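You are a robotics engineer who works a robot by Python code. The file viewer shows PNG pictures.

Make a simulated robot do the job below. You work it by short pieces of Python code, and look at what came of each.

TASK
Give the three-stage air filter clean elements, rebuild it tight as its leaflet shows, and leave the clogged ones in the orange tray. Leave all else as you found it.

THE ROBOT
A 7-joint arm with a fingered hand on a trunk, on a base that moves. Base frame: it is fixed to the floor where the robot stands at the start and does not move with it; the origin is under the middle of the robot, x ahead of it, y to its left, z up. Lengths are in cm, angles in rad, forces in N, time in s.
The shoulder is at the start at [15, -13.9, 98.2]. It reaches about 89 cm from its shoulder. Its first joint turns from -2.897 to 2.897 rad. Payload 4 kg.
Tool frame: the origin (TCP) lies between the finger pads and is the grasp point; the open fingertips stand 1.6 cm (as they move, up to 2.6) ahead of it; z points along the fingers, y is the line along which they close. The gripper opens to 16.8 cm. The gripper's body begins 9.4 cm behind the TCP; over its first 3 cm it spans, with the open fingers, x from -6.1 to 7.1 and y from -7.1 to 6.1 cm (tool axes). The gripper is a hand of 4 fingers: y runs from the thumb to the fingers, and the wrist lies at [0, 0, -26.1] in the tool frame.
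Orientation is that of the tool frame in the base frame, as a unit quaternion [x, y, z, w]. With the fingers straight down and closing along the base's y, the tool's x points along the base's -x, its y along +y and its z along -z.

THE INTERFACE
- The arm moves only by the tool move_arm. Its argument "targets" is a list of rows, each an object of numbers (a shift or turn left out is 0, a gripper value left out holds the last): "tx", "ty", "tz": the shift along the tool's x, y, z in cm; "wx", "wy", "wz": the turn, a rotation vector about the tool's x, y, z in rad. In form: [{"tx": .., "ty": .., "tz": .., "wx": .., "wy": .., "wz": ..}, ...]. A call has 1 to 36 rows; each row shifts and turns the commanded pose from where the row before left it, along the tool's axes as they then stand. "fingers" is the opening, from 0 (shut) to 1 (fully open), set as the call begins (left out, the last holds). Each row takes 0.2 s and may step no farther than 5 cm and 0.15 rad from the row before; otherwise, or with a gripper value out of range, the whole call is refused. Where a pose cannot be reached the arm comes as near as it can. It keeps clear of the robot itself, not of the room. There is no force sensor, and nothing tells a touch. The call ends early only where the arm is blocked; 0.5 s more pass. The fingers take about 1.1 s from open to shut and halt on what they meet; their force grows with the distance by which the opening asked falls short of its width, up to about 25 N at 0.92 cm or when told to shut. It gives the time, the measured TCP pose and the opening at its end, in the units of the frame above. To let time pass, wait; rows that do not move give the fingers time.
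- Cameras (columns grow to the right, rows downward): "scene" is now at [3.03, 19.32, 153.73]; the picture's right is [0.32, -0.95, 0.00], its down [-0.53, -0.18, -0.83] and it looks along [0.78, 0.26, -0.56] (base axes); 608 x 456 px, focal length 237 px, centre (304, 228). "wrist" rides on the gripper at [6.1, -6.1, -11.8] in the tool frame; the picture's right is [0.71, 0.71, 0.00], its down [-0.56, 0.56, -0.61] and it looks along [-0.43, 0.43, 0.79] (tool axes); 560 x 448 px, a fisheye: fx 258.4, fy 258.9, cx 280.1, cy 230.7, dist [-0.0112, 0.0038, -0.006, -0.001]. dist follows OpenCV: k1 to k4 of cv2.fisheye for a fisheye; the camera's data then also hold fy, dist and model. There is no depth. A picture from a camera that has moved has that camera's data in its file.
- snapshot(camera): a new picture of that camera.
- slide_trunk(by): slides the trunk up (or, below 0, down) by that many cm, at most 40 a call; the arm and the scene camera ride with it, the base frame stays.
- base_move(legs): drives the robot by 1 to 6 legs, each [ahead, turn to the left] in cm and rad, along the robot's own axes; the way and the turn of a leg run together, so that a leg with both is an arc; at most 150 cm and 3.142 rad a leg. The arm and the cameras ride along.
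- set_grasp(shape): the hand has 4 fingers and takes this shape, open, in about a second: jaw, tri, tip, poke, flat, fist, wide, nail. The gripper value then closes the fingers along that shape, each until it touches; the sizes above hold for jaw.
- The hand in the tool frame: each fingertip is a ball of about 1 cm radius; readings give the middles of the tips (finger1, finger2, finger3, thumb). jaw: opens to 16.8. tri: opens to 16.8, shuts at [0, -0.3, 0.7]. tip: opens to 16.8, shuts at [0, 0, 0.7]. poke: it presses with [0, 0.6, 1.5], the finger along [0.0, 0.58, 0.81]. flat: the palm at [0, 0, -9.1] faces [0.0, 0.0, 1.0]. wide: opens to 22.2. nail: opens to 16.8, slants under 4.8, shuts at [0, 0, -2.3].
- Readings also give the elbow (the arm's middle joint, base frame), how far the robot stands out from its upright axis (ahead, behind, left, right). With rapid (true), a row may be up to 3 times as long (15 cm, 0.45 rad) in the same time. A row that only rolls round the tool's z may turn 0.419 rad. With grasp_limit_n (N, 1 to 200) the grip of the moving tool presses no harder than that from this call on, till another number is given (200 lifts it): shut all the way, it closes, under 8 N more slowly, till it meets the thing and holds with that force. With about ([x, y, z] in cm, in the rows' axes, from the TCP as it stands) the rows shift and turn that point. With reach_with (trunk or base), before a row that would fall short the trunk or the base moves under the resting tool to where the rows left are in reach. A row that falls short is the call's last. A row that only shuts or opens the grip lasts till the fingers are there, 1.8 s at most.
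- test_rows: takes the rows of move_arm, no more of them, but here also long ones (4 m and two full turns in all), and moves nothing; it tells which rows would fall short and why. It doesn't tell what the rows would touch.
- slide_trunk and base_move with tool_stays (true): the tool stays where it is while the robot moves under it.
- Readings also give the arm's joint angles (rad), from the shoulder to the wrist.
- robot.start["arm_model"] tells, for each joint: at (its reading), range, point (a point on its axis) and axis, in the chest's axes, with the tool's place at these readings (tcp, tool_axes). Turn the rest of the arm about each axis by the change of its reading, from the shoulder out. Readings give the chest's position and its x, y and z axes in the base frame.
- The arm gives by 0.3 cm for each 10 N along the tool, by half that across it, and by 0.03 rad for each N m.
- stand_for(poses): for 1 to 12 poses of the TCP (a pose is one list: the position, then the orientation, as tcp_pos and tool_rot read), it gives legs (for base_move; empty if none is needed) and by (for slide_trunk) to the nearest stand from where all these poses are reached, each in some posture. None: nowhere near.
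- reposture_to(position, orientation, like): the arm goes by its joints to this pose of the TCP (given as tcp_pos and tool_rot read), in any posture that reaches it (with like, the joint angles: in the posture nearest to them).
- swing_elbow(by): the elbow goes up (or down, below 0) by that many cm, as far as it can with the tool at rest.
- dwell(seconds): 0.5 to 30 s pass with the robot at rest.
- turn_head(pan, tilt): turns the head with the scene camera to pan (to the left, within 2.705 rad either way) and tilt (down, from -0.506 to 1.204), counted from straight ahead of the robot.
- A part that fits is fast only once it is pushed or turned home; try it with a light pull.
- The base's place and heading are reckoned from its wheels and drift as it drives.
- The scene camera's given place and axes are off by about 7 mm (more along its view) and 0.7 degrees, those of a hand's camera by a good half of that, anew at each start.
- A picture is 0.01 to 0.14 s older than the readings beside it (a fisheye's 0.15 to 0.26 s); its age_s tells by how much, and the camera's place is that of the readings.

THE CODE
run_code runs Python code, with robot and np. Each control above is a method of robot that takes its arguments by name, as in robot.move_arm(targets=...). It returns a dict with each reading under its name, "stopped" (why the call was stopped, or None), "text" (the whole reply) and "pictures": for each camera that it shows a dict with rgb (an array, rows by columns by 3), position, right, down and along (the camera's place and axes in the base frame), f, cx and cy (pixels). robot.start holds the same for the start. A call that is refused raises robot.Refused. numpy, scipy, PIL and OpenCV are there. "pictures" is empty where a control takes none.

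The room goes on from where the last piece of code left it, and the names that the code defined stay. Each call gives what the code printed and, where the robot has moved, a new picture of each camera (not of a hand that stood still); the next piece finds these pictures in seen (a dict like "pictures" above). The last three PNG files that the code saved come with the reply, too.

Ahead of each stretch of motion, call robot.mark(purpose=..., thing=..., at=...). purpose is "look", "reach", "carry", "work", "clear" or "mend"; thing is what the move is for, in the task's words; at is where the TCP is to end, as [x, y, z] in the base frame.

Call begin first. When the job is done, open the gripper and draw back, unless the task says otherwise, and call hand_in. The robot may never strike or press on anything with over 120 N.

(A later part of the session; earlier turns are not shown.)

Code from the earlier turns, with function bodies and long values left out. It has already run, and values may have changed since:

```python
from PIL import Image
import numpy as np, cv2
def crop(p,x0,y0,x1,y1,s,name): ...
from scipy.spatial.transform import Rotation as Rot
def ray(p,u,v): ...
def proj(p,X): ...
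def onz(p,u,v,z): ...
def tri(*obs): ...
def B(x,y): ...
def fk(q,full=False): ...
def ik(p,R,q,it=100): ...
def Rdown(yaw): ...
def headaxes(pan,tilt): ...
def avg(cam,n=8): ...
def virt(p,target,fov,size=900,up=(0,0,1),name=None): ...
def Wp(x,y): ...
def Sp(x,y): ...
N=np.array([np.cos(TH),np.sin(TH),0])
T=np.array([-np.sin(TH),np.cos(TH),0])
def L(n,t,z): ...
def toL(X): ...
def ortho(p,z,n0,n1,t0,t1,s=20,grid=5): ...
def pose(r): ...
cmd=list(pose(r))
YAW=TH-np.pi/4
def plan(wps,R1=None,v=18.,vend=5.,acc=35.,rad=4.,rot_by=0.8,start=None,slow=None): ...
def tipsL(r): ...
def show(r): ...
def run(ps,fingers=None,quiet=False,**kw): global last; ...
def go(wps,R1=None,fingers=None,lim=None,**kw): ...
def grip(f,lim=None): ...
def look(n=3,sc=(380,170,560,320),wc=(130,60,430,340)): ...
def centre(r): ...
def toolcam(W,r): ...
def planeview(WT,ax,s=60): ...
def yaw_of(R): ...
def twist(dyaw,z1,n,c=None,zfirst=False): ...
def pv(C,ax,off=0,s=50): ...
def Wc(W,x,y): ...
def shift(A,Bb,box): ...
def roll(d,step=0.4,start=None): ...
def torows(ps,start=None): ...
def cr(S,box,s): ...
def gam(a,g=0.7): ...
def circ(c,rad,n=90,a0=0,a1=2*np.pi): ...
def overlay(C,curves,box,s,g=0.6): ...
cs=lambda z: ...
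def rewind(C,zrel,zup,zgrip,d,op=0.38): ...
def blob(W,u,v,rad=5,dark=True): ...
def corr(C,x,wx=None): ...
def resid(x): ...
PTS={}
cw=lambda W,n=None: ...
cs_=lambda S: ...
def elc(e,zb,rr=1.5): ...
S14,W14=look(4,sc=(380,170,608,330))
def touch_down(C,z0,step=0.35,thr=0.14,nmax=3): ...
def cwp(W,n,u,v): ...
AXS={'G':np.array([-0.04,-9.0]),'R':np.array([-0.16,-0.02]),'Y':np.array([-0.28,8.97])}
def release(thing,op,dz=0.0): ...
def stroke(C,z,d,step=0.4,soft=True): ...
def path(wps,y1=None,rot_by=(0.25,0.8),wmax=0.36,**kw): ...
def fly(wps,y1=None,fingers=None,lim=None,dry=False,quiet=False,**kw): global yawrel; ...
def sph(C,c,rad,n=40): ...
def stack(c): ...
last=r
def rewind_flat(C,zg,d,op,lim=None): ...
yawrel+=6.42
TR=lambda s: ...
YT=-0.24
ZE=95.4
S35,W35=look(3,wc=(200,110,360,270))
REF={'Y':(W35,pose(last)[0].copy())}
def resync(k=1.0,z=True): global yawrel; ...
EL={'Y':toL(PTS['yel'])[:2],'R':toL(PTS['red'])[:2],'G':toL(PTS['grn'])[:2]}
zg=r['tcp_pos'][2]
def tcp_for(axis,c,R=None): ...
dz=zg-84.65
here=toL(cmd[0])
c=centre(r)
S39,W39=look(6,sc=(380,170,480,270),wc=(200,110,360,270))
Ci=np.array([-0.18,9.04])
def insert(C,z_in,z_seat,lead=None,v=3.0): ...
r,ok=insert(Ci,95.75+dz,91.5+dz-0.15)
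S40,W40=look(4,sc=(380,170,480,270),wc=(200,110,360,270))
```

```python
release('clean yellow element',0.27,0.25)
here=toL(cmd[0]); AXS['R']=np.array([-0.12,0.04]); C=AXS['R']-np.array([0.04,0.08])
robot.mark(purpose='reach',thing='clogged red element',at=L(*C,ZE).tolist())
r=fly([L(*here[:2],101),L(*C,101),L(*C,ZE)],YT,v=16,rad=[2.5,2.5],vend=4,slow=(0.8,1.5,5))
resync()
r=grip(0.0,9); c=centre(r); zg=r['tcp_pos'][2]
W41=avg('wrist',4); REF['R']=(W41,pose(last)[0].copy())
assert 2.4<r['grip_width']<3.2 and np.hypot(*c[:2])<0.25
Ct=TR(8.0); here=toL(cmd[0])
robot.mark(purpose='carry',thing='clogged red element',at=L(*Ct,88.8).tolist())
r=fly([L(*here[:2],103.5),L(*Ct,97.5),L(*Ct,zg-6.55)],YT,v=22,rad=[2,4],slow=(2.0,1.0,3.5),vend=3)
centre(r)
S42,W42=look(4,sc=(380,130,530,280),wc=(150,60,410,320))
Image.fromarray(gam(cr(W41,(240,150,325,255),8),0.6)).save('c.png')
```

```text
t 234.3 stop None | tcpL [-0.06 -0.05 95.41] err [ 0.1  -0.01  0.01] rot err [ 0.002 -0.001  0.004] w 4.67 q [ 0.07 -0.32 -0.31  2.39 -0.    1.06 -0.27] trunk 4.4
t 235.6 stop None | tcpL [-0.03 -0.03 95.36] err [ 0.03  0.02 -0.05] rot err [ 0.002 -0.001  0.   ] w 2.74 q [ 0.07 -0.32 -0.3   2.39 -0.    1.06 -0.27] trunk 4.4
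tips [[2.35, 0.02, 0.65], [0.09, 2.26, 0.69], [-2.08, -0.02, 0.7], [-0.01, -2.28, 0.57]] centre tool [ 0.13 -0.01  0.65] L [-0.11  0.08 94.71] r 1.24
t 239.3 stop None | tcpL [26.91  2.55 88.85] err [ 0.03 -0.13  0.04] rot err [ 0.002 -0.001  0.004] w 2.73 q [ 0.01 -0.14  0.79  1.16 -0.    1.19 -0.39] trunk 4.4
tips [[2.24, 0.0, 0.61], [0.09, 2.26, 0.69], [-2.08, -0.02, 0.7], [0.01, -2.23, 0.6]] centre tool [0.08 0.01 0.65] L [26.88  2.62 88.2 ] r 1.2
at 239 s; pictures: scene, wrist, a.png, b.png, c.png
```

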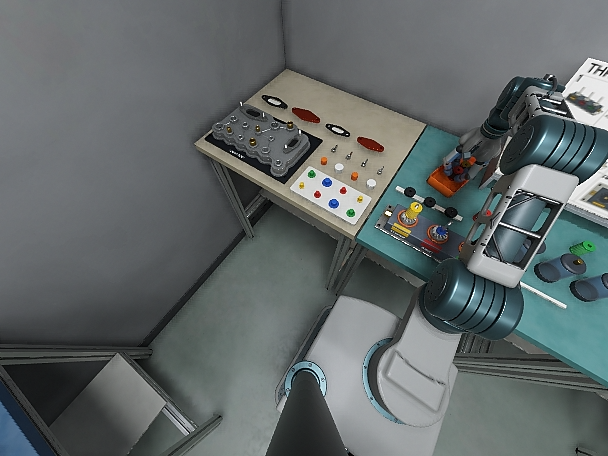

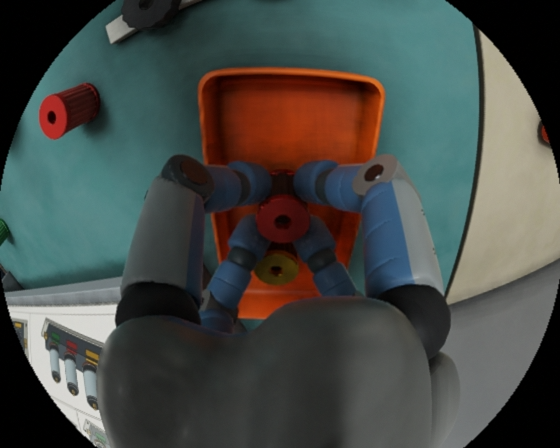

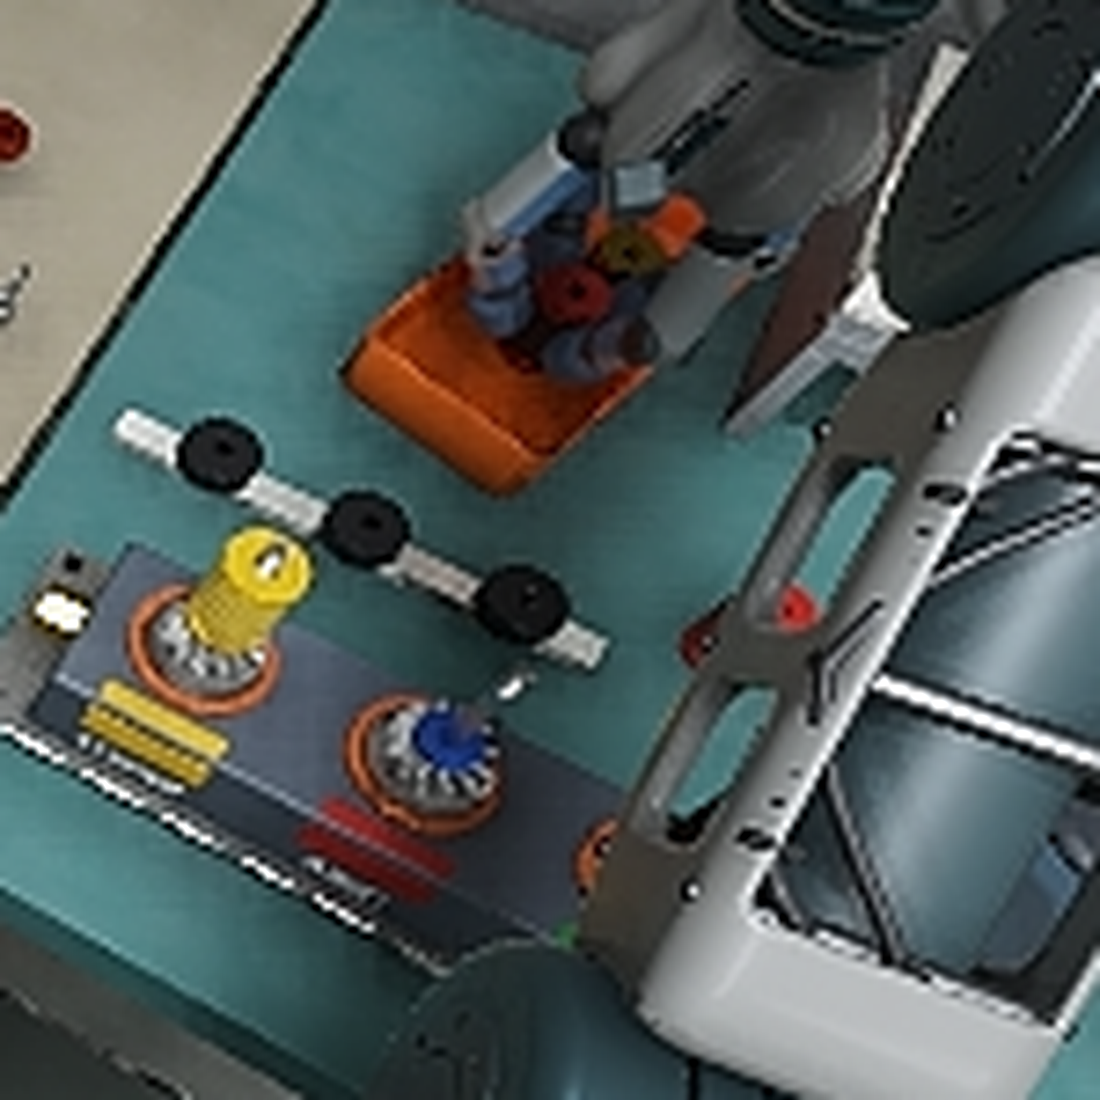

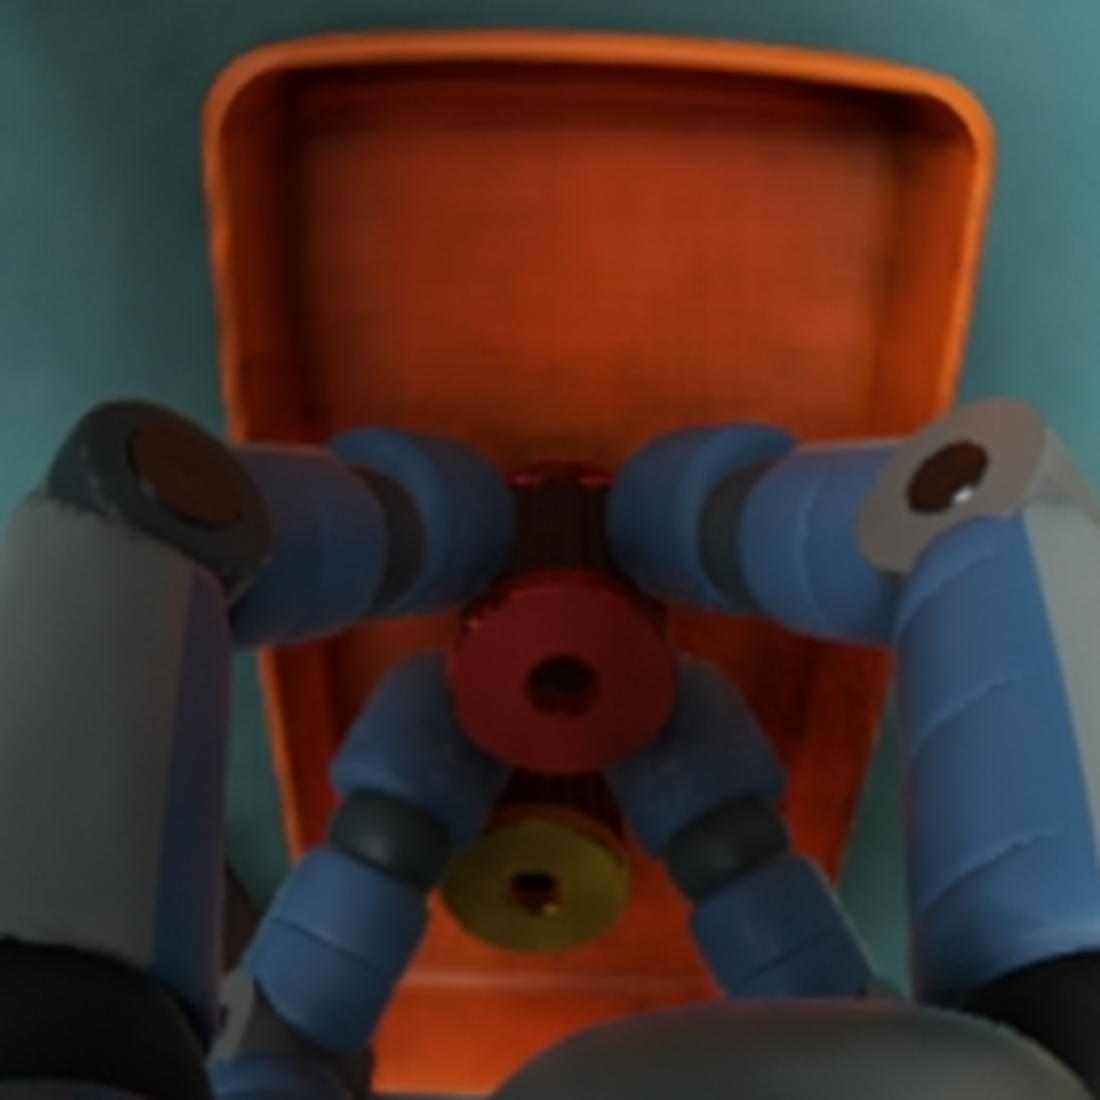

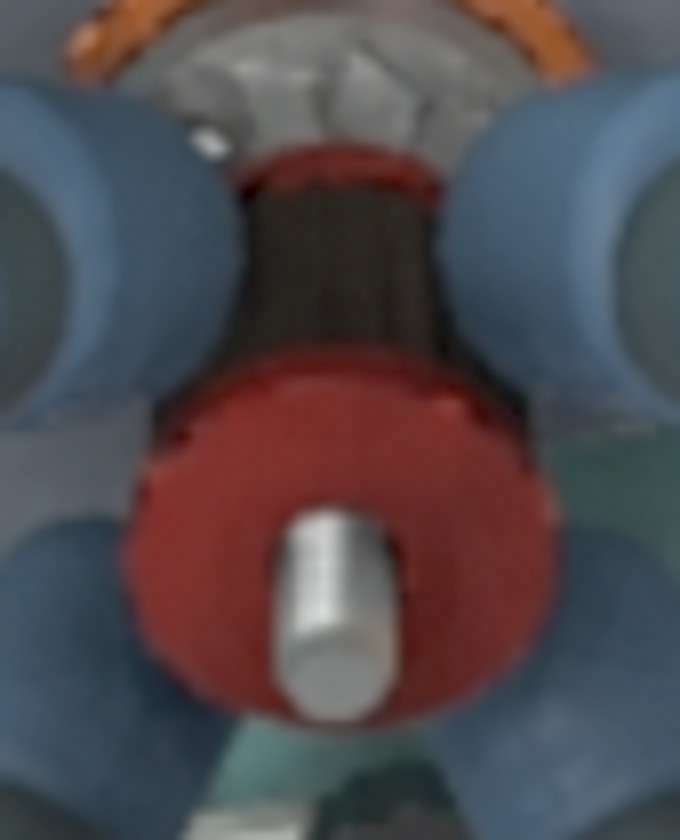

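```python
resync(z=False)
release('clogged red element',0.26,-0.05)
here=toL(cmd[0])
robot.mark(purpose='reach',thing='clean red element',at=L(*EL['R'],88.5).tolist())
r=fly([L(*here[:2],95.5),L(*EL['R'],95.5),L(*EL['R'],88.5)],YT,v=20,rad=[3,3],vend=4,slow=(1.0,2.0,6))
assert np.linalg.norm(pose(r)[0]-cmd[0])<0.35
resync(z=False)
r=grip(0.0,9); c=centre(r); zg=r['tcp_pos'][2]; dz=zg-84.65
assert 2.4<r['grip_width']<3.2 and np.hypot(*c[:2])<0.3
AXS['R']=np.array([-0.14,0.0])
Ci=tcp_for(AXS['R'],c); here=toL(cmd[0])
robot.mark(purpose='carry',thing='clean red element',at=L(*Ci,91.5+dz).tolist())
r=fly([L(*here[:2],103.5),L(*Ci,103.5),L(*Ci,96.95+dz)],YT,v=22,rad=[7,2],vend=3,slow=(1.0,1.0,4))
c=centre(r)
S43,W43=look(5,sc=(400,185,500,285),wc=(200,110,360,270))
Image.fromarray(np.hstack([gam(cr(W,(240,140,325,255),8),0.6) for W in (W39,W43)])).save('b.png')
```

```text
t 243.1 stop None | tcpL [15.49 -9.46 88.51] err [-0.32  0.2   0.01] rot err [ 0.    -0.003 -0.008] w 4.48 q [ 0.21 -0.16  0.36  1.88  0.    0.9  -0.56] trunk 4.4
Traceback (most recent call last):
  File "code65", line 7, in <module>
    assert np.linalg.norm(pose(r)[0]-cmd[0])<0.35
           ^^^^^^^^^^^^^^^^^^^^^^^^^^^^^^^^^^^^^^
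AssertionError
at 243 s; pictures: scene, wrist
```

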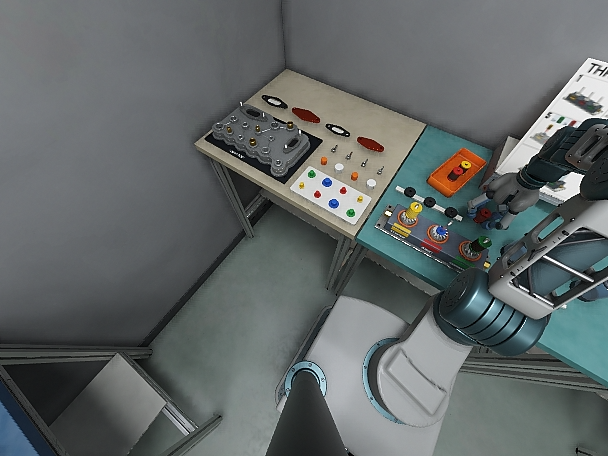

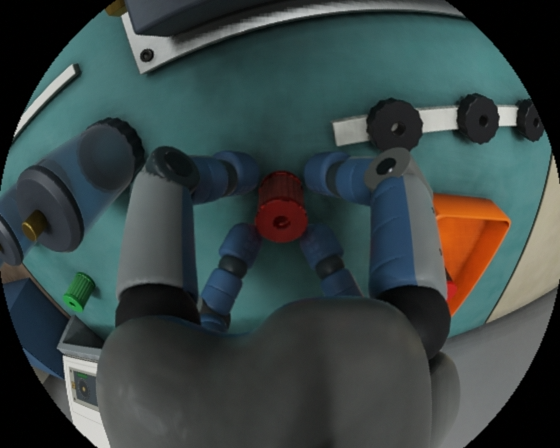

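```python
resync(0.7,z=False)
p=L(*EL['R'],88.5)
r=run([(p,cmd[1])],0.0,grasp_limit_n=9); r=grip(0.0)
c=centre(r); zg=r['tcp_pos'][2]; dz=zg-84.65
assert 2.4<r['grip_width']<3.2 and np.hypot(*c[:2])<0.3
resync(0.5,z=False)
AXS['R']=np.array([-0.14,0.0])
Ci=tcp_for(AXS['R'],c); here=toL(cmd[0])
robot.mark(purpose='carry',thing='clean red element',at=L(*Ci,91.5+dz).tolist())
r=fly([L(*here[:2],103.5),L(*Ci,103.5),L(*Ci,96.95+dz)],YT,v=22,rad=[7,2],vend=3,slow=(1.0,1.0,4))
c=centre(r)
S43,W43=look(5,sc=(400,185,500,285),wc=(200,110,360,270))
Image.fromarray(np.hstack([gam(cr(W,(240,130,325,255),8),0.6) for W in (W39,W43)])).save('b.png')
```

```text
t 243.7 stop None | tcpL [15.9  -9.73 88.56] err [ 0.09 -0.07  0.06] rot err [ 0.    -0.003 -0.003] w 3.22 q [ 0.22 -0.15  0.37  1.86  0.    0.91 -0.57] trunk 4.4
t 244.4 stop None | tcpL [15.89 -9.72 88.57] err [ 0.08 -0.06  0.07] rot err [ 0.    -0.003 -0.003] w 2.51 q [ 0.21 -0.15  0.37  1.86  0.    0.91 -0.57] trunk 4.4
tips [[2.27, 0.01, 0.68], [-0.05, 2.34, 0.66], [-2.19, -0.01, 0.69], [-0.05, -2.18, 0.61]] centre tool [0.04 0.08 0.66] L [15.94 -9.64 87.91] r 1.25
t 247.2 stop None | tcpL [ -0.04   0.19 100.83] err [ 0.15  0.26 -0.04] rot err [ 0.002 -0.007  0.004] w 2.62 q [ 0.06 -0.3  -0.37  2.24 -0.01  1.26 -0.27] trunk 4.4
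tips [[2.27, 0.01, 0.68], [0.01, 2.23, 0.61], [-2.17, -0.03, 0.67], [-0.07, -2.04, 0.56]] centre tool [0.05 0.09 0.63] L [  0.02   0.28 100.2 ] r 1.18
at 247 s; pictures: scene, wrist, a.png, b.png
```

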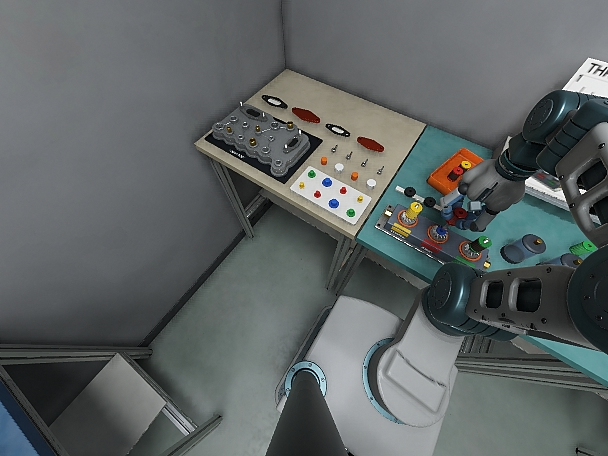

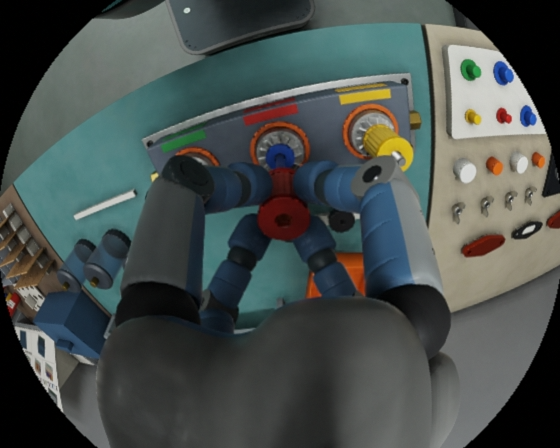

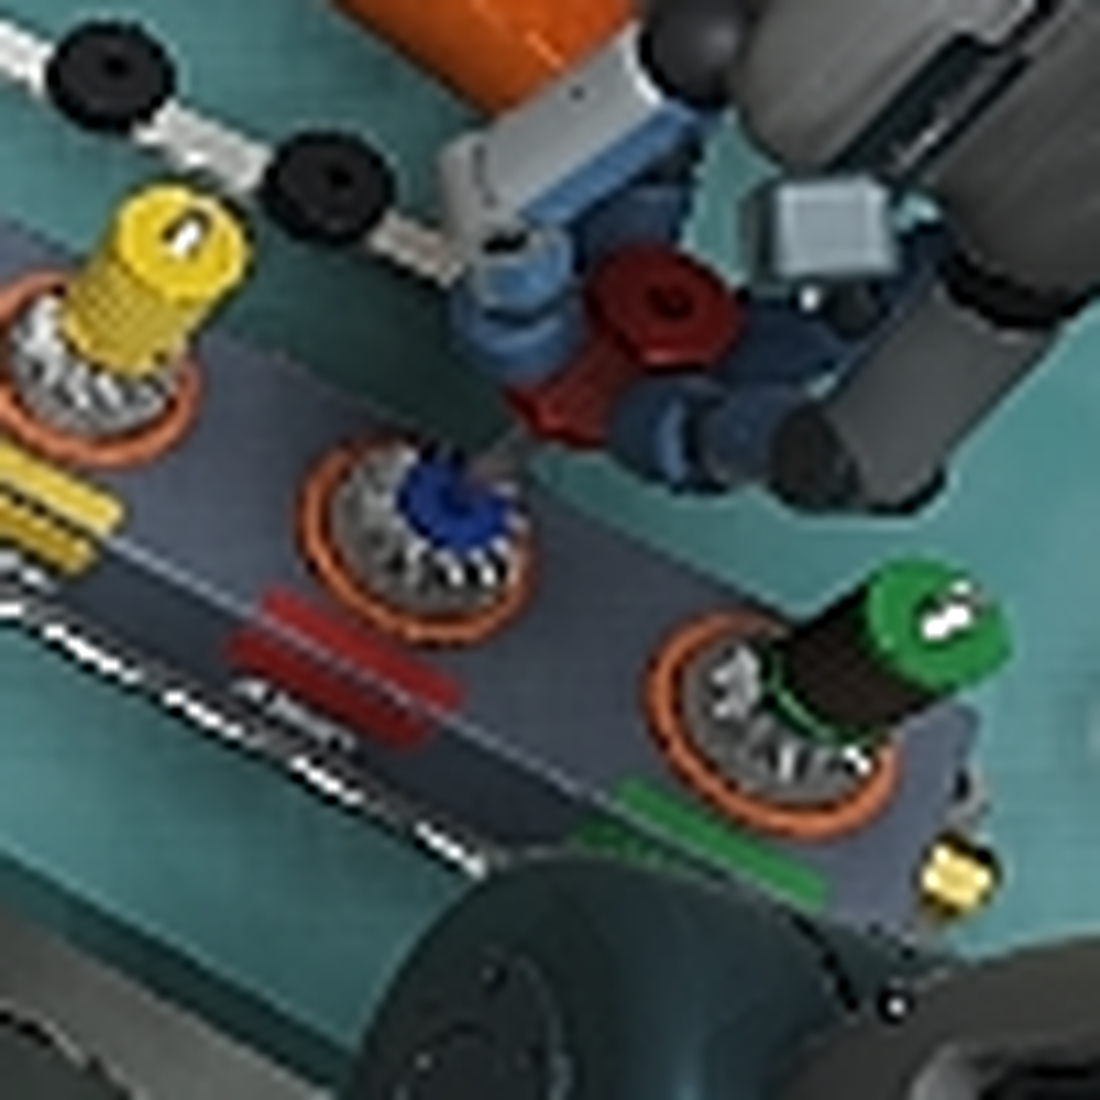

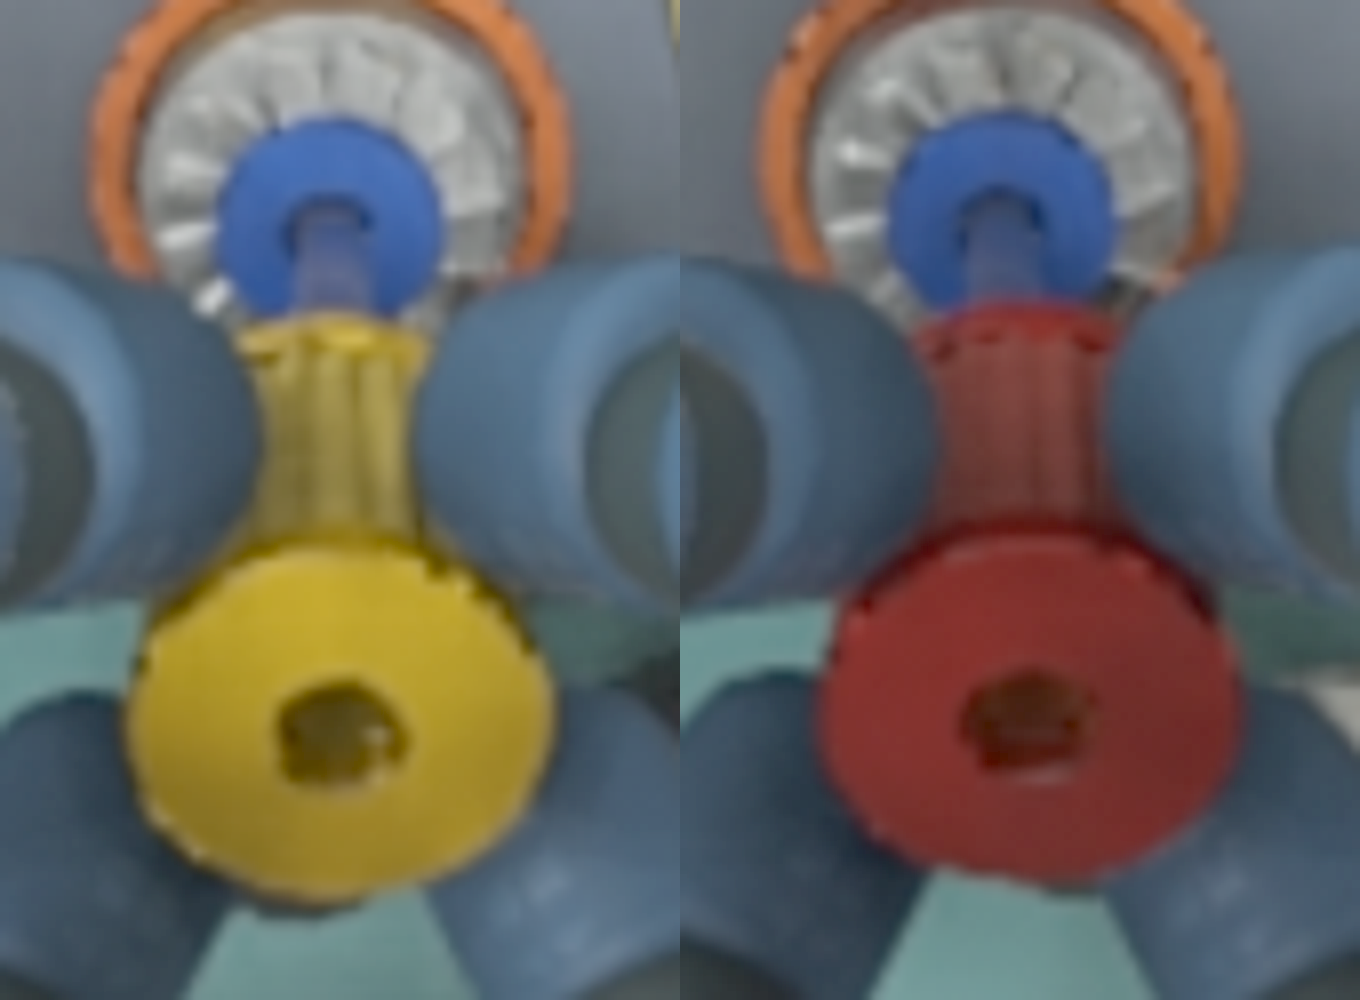

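```python
resync(z=False)
Ci=toL(cmd[0])[:2]+np.array([-0.05,-0.17])
r,ok=insert(Ci,95.75+dz,91.5+dz-0.1); centre(r)
S44,W44=look(4,sc=(400,185,500,285),wc=(200,110,360,270))
Image.fromarray(np.hstack([gam(cr(W,(240,150,325,255),8),0.6) for W in (W41,W44)])).save('b.png')
```

```text
t 248.1 stop None | tcpL [-0.16 -0.23 99.54] err [-0.07 -0.25 -0.13] rot err [ 0.005 -0.004 -0.003] w 2.63 q [ 0.07 -0.3  -0.37  2.29 -0.01  1.22 -0.27] trunk 4.4
t 249.4 stop None | tcpL [ 0.01 -0.03 95.5 ] err [ 0.1  -0.05  0.18] rot err [ 0.005 -0.007 -0.002] w 2.65 q [ 0.07 -0.3  -0.32  2.39 -0.01  1.06 -0.28] trunk 4.4
tips [[2.27, 0.01, 0.68], [0.01, 2.23, 0.61], [-2.17, -0.03, 0.67], [-0.07, -2.04, 0.56]] centre tool [0.05 0.09 0.63] L [ 0.07  0.07 94.87] r 1.18
at 249 s; pictures: scene, wrist, a.png, b.png
```

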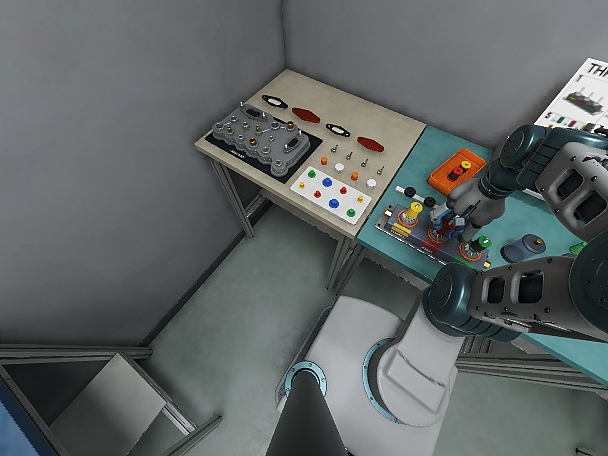

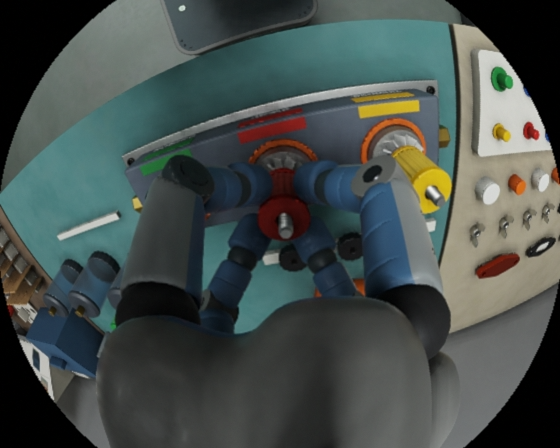

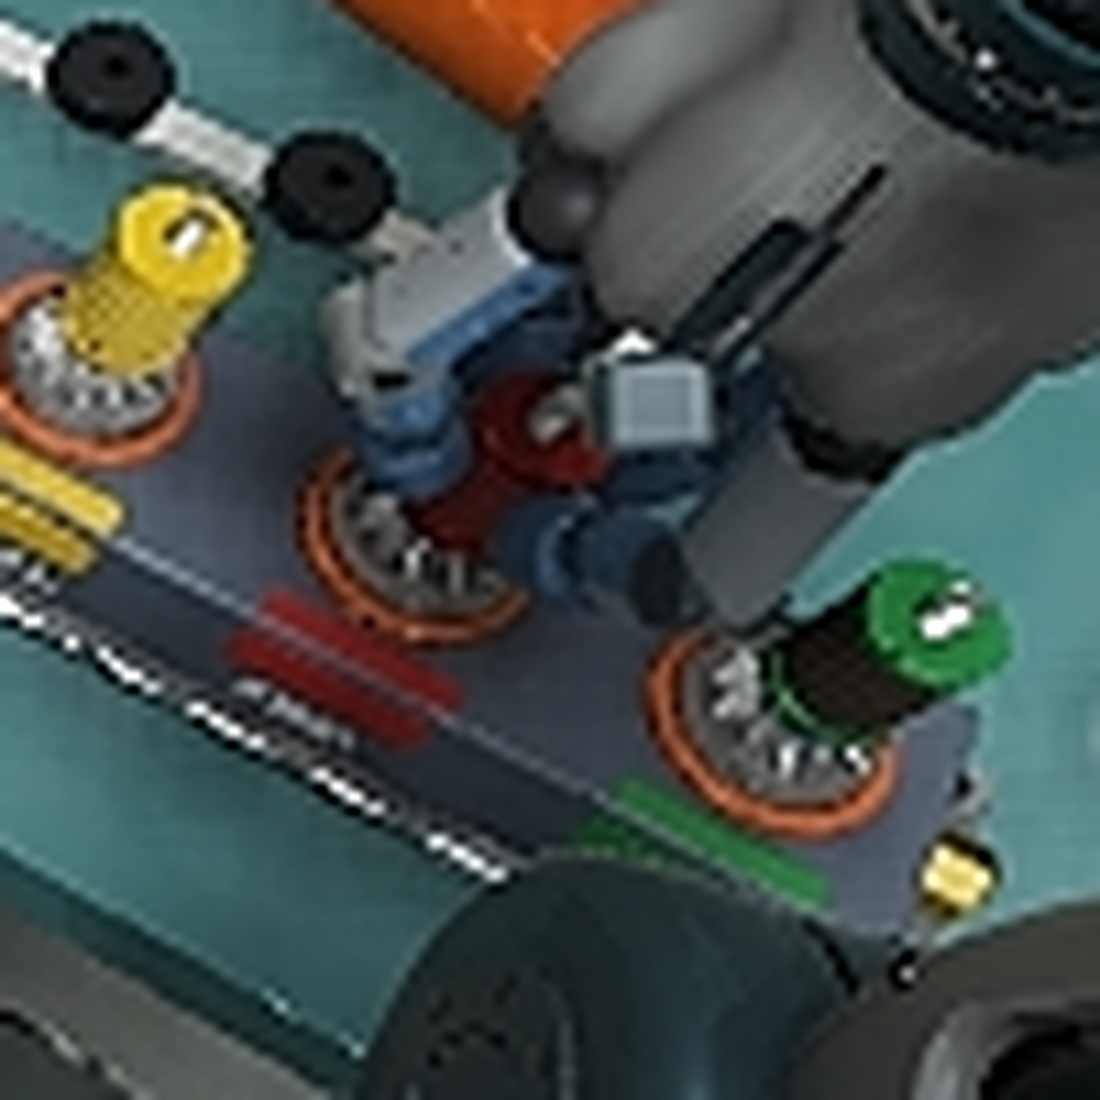

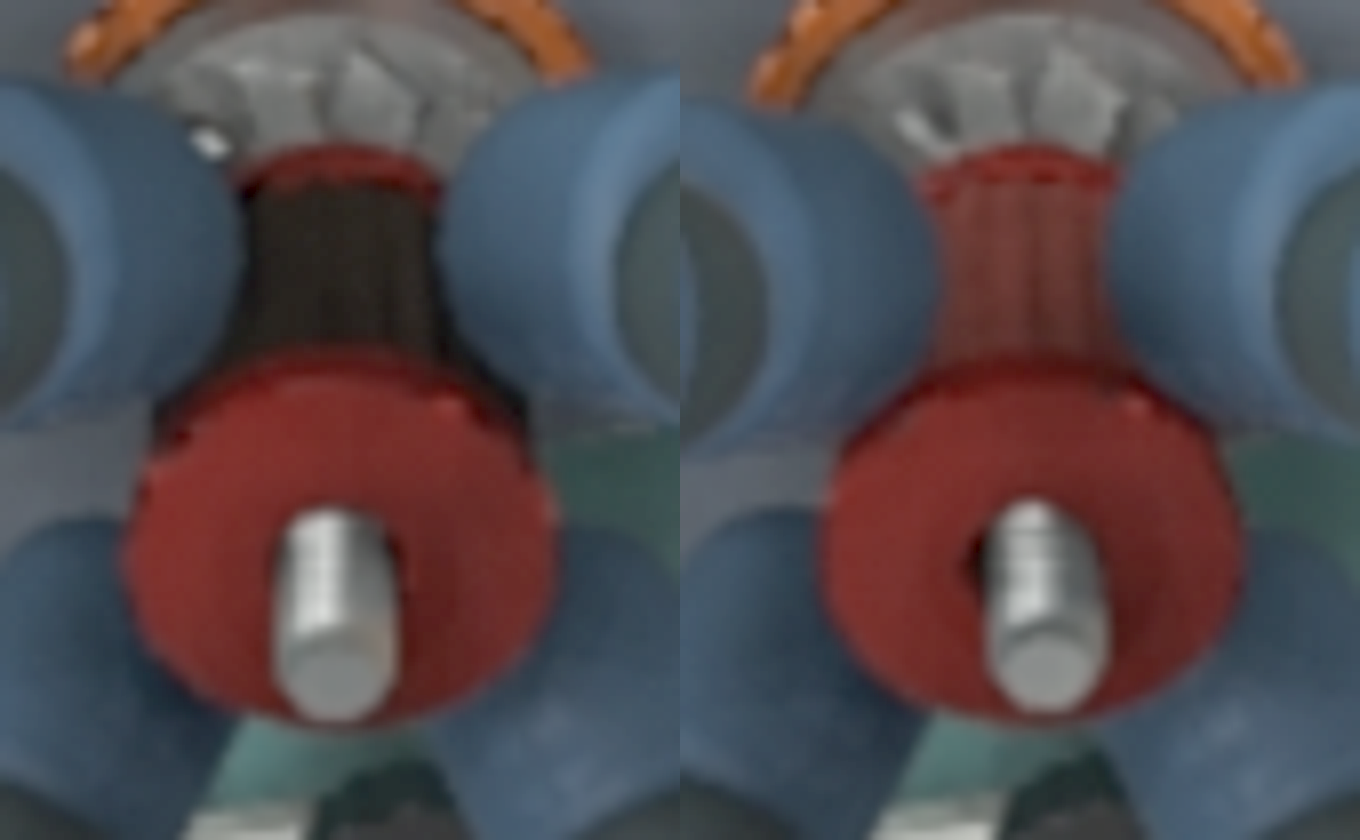

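```python
release('clean red element',0.27,0.15)
here=toL(cmd[0]); AXS['G']=np.array([-0.02,-8.96]); C=AXS['G']+np.array([0.0,0.1])
robot.mark(purpose='reach',thing='clogged green element',at=L(*C,ZE).tolist())
r=fly([L(*here[:2],101),L(*C,101),L(*C,ZE)],YT,v=16,rad=[2.5,2.5],vend=4,slow=(0.8,1.5,5))
r=grip(0.0,9); c=centre(r); zg=r['tcp_pos'][2]
resync(0.6)
W45=avg('wrist',4); REF['G']=(W45,pose(last)[0].copy())
assert 2.4<r['grip_width']<3.2 and np.hypot(*c[:2])<0.3
Ct=TR(4.0)+np.array([0,0.1]); here=toL(cmd[0])
robot.mark(purpose='carry',thing='clogged green element',at=L(*Ct,88.8).tolist())
r=fly([L(*here[:2],103.5),L(*Ct,97.5),L(*Ct,zg-6.55)],YT,v=22,rad=[2,4],slow=(2.0,1.0,3.5),vend=3)
centre(r)
S46,W46=look(4,sc=(380,130,530,280),wc=(150,60,410,320))
Image.fromarray(gam(cr(W45,(240,150,325,255),8),0.6)).save('c.png')
```

```text
t 252.5 stop None | tcpL [-0.32 -9.25 95.23] err [-0.3  -0.39 -0.17] rot err [ 0.005 -0.004  0.002] w 4.5 q [ 0.29 -0.28 -0.33  2.41 -0.01  1.06 -0.52] trunk 4.4
t 253.8 stop None | tcpL [-0.3  -9.23 95.25] err [-0.28 -0.37 -0.15] rot err [ 0.005 -0.004  0.002] w 2.63 q [ 0.29 -0.28 -0.33  2.41 -0.01  1.06 -0.52] trunk 4.4
tips [[2.27, 0.06, 0.58], [-0.06, 2.64, 0.74], [-2.24, 0.01, 0.52], [-0.12, -2.0, 0.59]] centre tool [0.01 0.32 0.61] L [-0.03 -9.05 94.64] r 1.3
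Traceback (most recent call last):
  File "code68", line 9, in <module>
    assert 2.4<r['grip_width']<3.2 and np.hypot(*c[:2])<0.3
           ^^^^^^^^^^^^^^^^^^^^^^^^^^^^^^^^^^^^^^^^^^^^^^^^
AssertionError
at 254 s; pictures: scene, wrist
```

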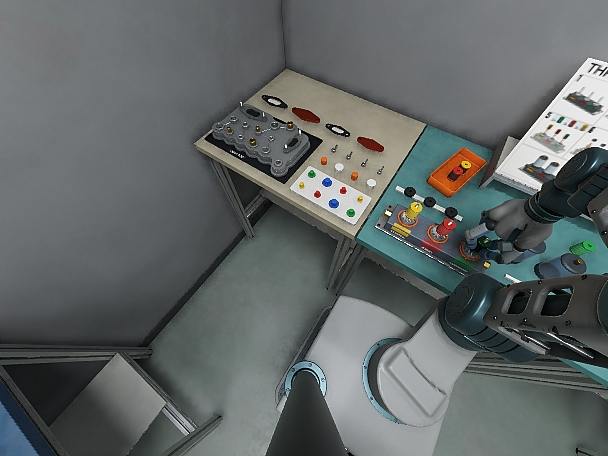

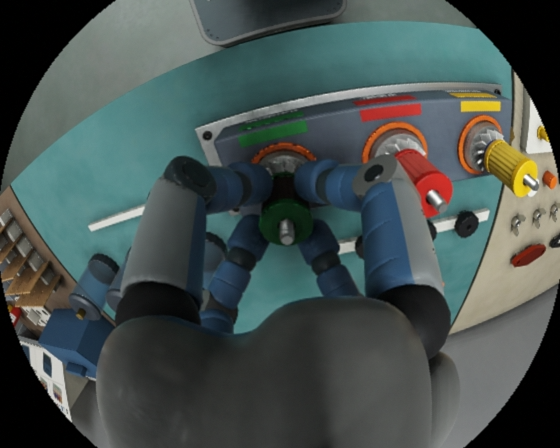

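```python
resync(1.0)
Ct=tcp_for(TR(4.0),c*0.6); here=toL(cmd[0])
robot.mark(purpose='carry',thing='clogged green element',at=L(*Ct,88.8).tolist())
r=fly([L(here[0]+0.1,here[1]+0.1,103.5),L(*Ct,97.5),L(*Ct,zg-6.55)],YT,v=22,rad=[2,4],slow=(2.0,1.0,3.5),vend=3)
centre(r)
S46,W46=look(4,sc=(380,130,530,280),wc=(150,60,410,320))
```

```text
t 257.7 stop None | tcpL [23.06  3.55 88.88] err [0.23 0.04 0.18] rot err [ 0.005 -0.004  0.002] w 2.53 q [ 0.03 -0.19  0.63  1.43 -0.01  1.08 -0.35] trunk 4.4
tips [[2.27, 0.06, 0.58], [-0.01, 2.49, 0.7], [-2.14, -0.05, 0.68], [-0.05, -1.84, 0.59]] centre tool [0.06 0.32 0.64] L [23.31  3.77 88.24] r 1.2
at 258 s; pictures: scene, wrist, a.png, b.png
```

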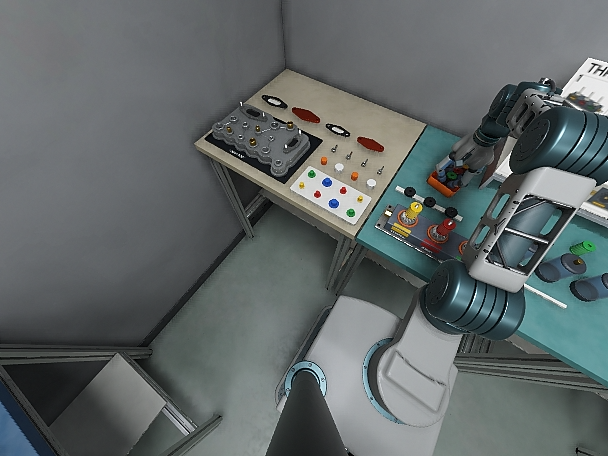

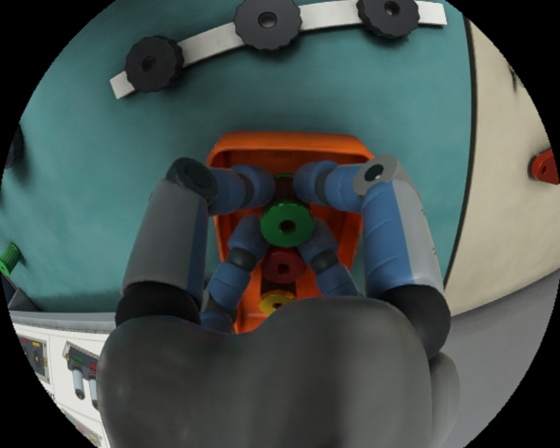

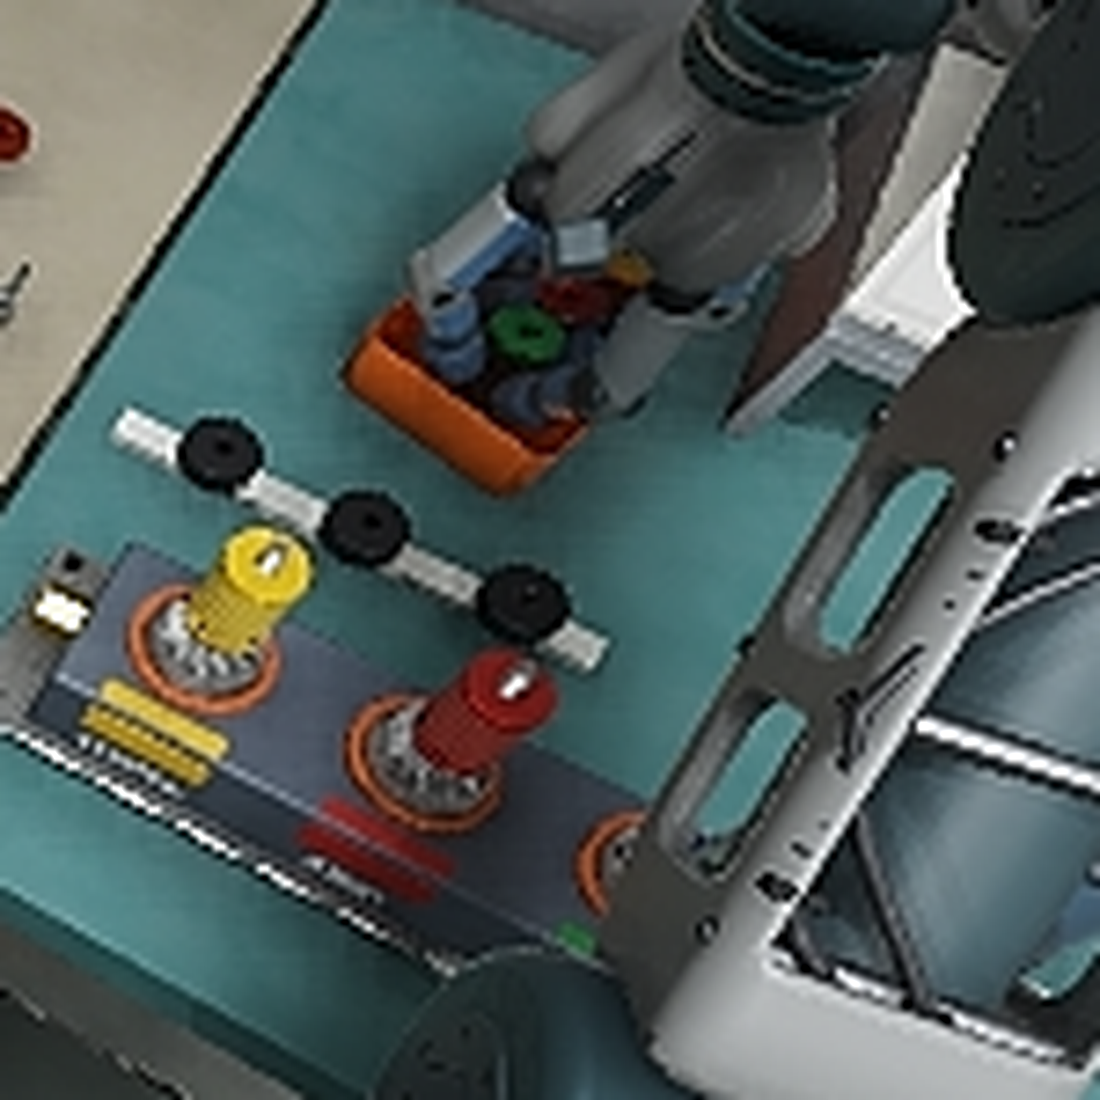

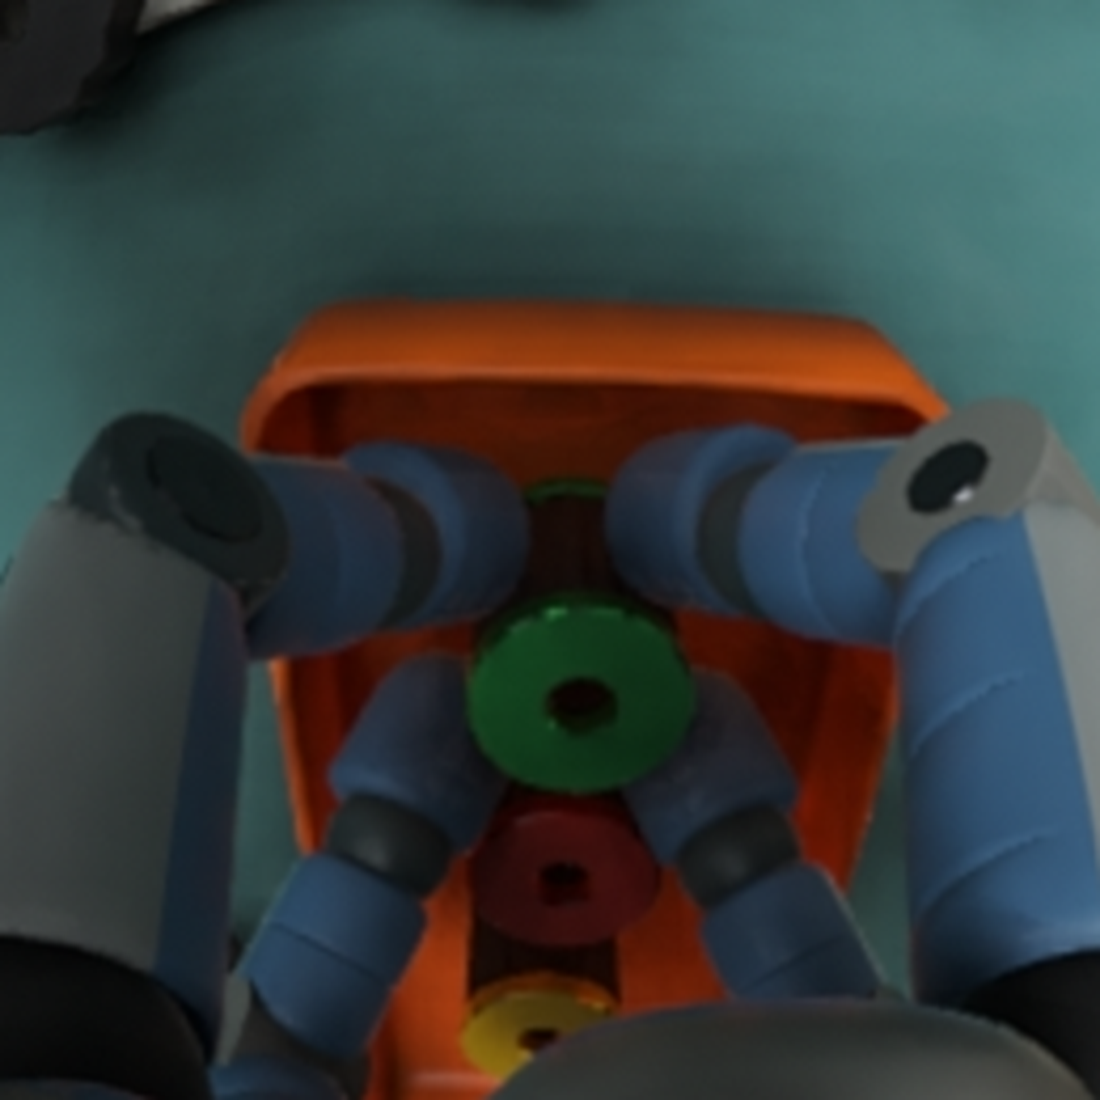

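```python
u,v=blob(W14,236,12,9); g14=toL(onz(cw(W14),u,v,88.4)); print(u,v,g14,EL['G'])
EL['G']=0.7*g14[:2]+0.3*EL['G']
release('clogged green element',0.26,0.05)
here=toL(cmd[0])
robot.mark(purpose='reach',thing='clean green element',at=L(*EL['G'],88.5).tolist())
r=fly([L(*here[:2],96.5),L(19.5,-12,96.5),L(*EL['G'],96.5),L(*EL['G'],88.5)],-0.05,v=26,rad=[3,6,4],vend=4,slow=(1.0,2.0,6))
S47,W47=look(3,sc=(380,130,608,330),wc=(150,60,410,320))
```

```text
235.36456832430554 12.10179470107218 [ 21.16 -36.19  88.4 ] [ 21.12 -36.04]
t 262.5 stop None | tcpL [ 21.2  -35.97  88.58] err [0.05 0.17 0.08] rot err [ 0.002 -0.001 -0.005] w 4.43 q [ 0.52 -0.02  0.84  1.09 -0.    1.22 -1.2 ] trunk 4.4
at 263 s; pictures: scene, wrist, a.png, b.png
```

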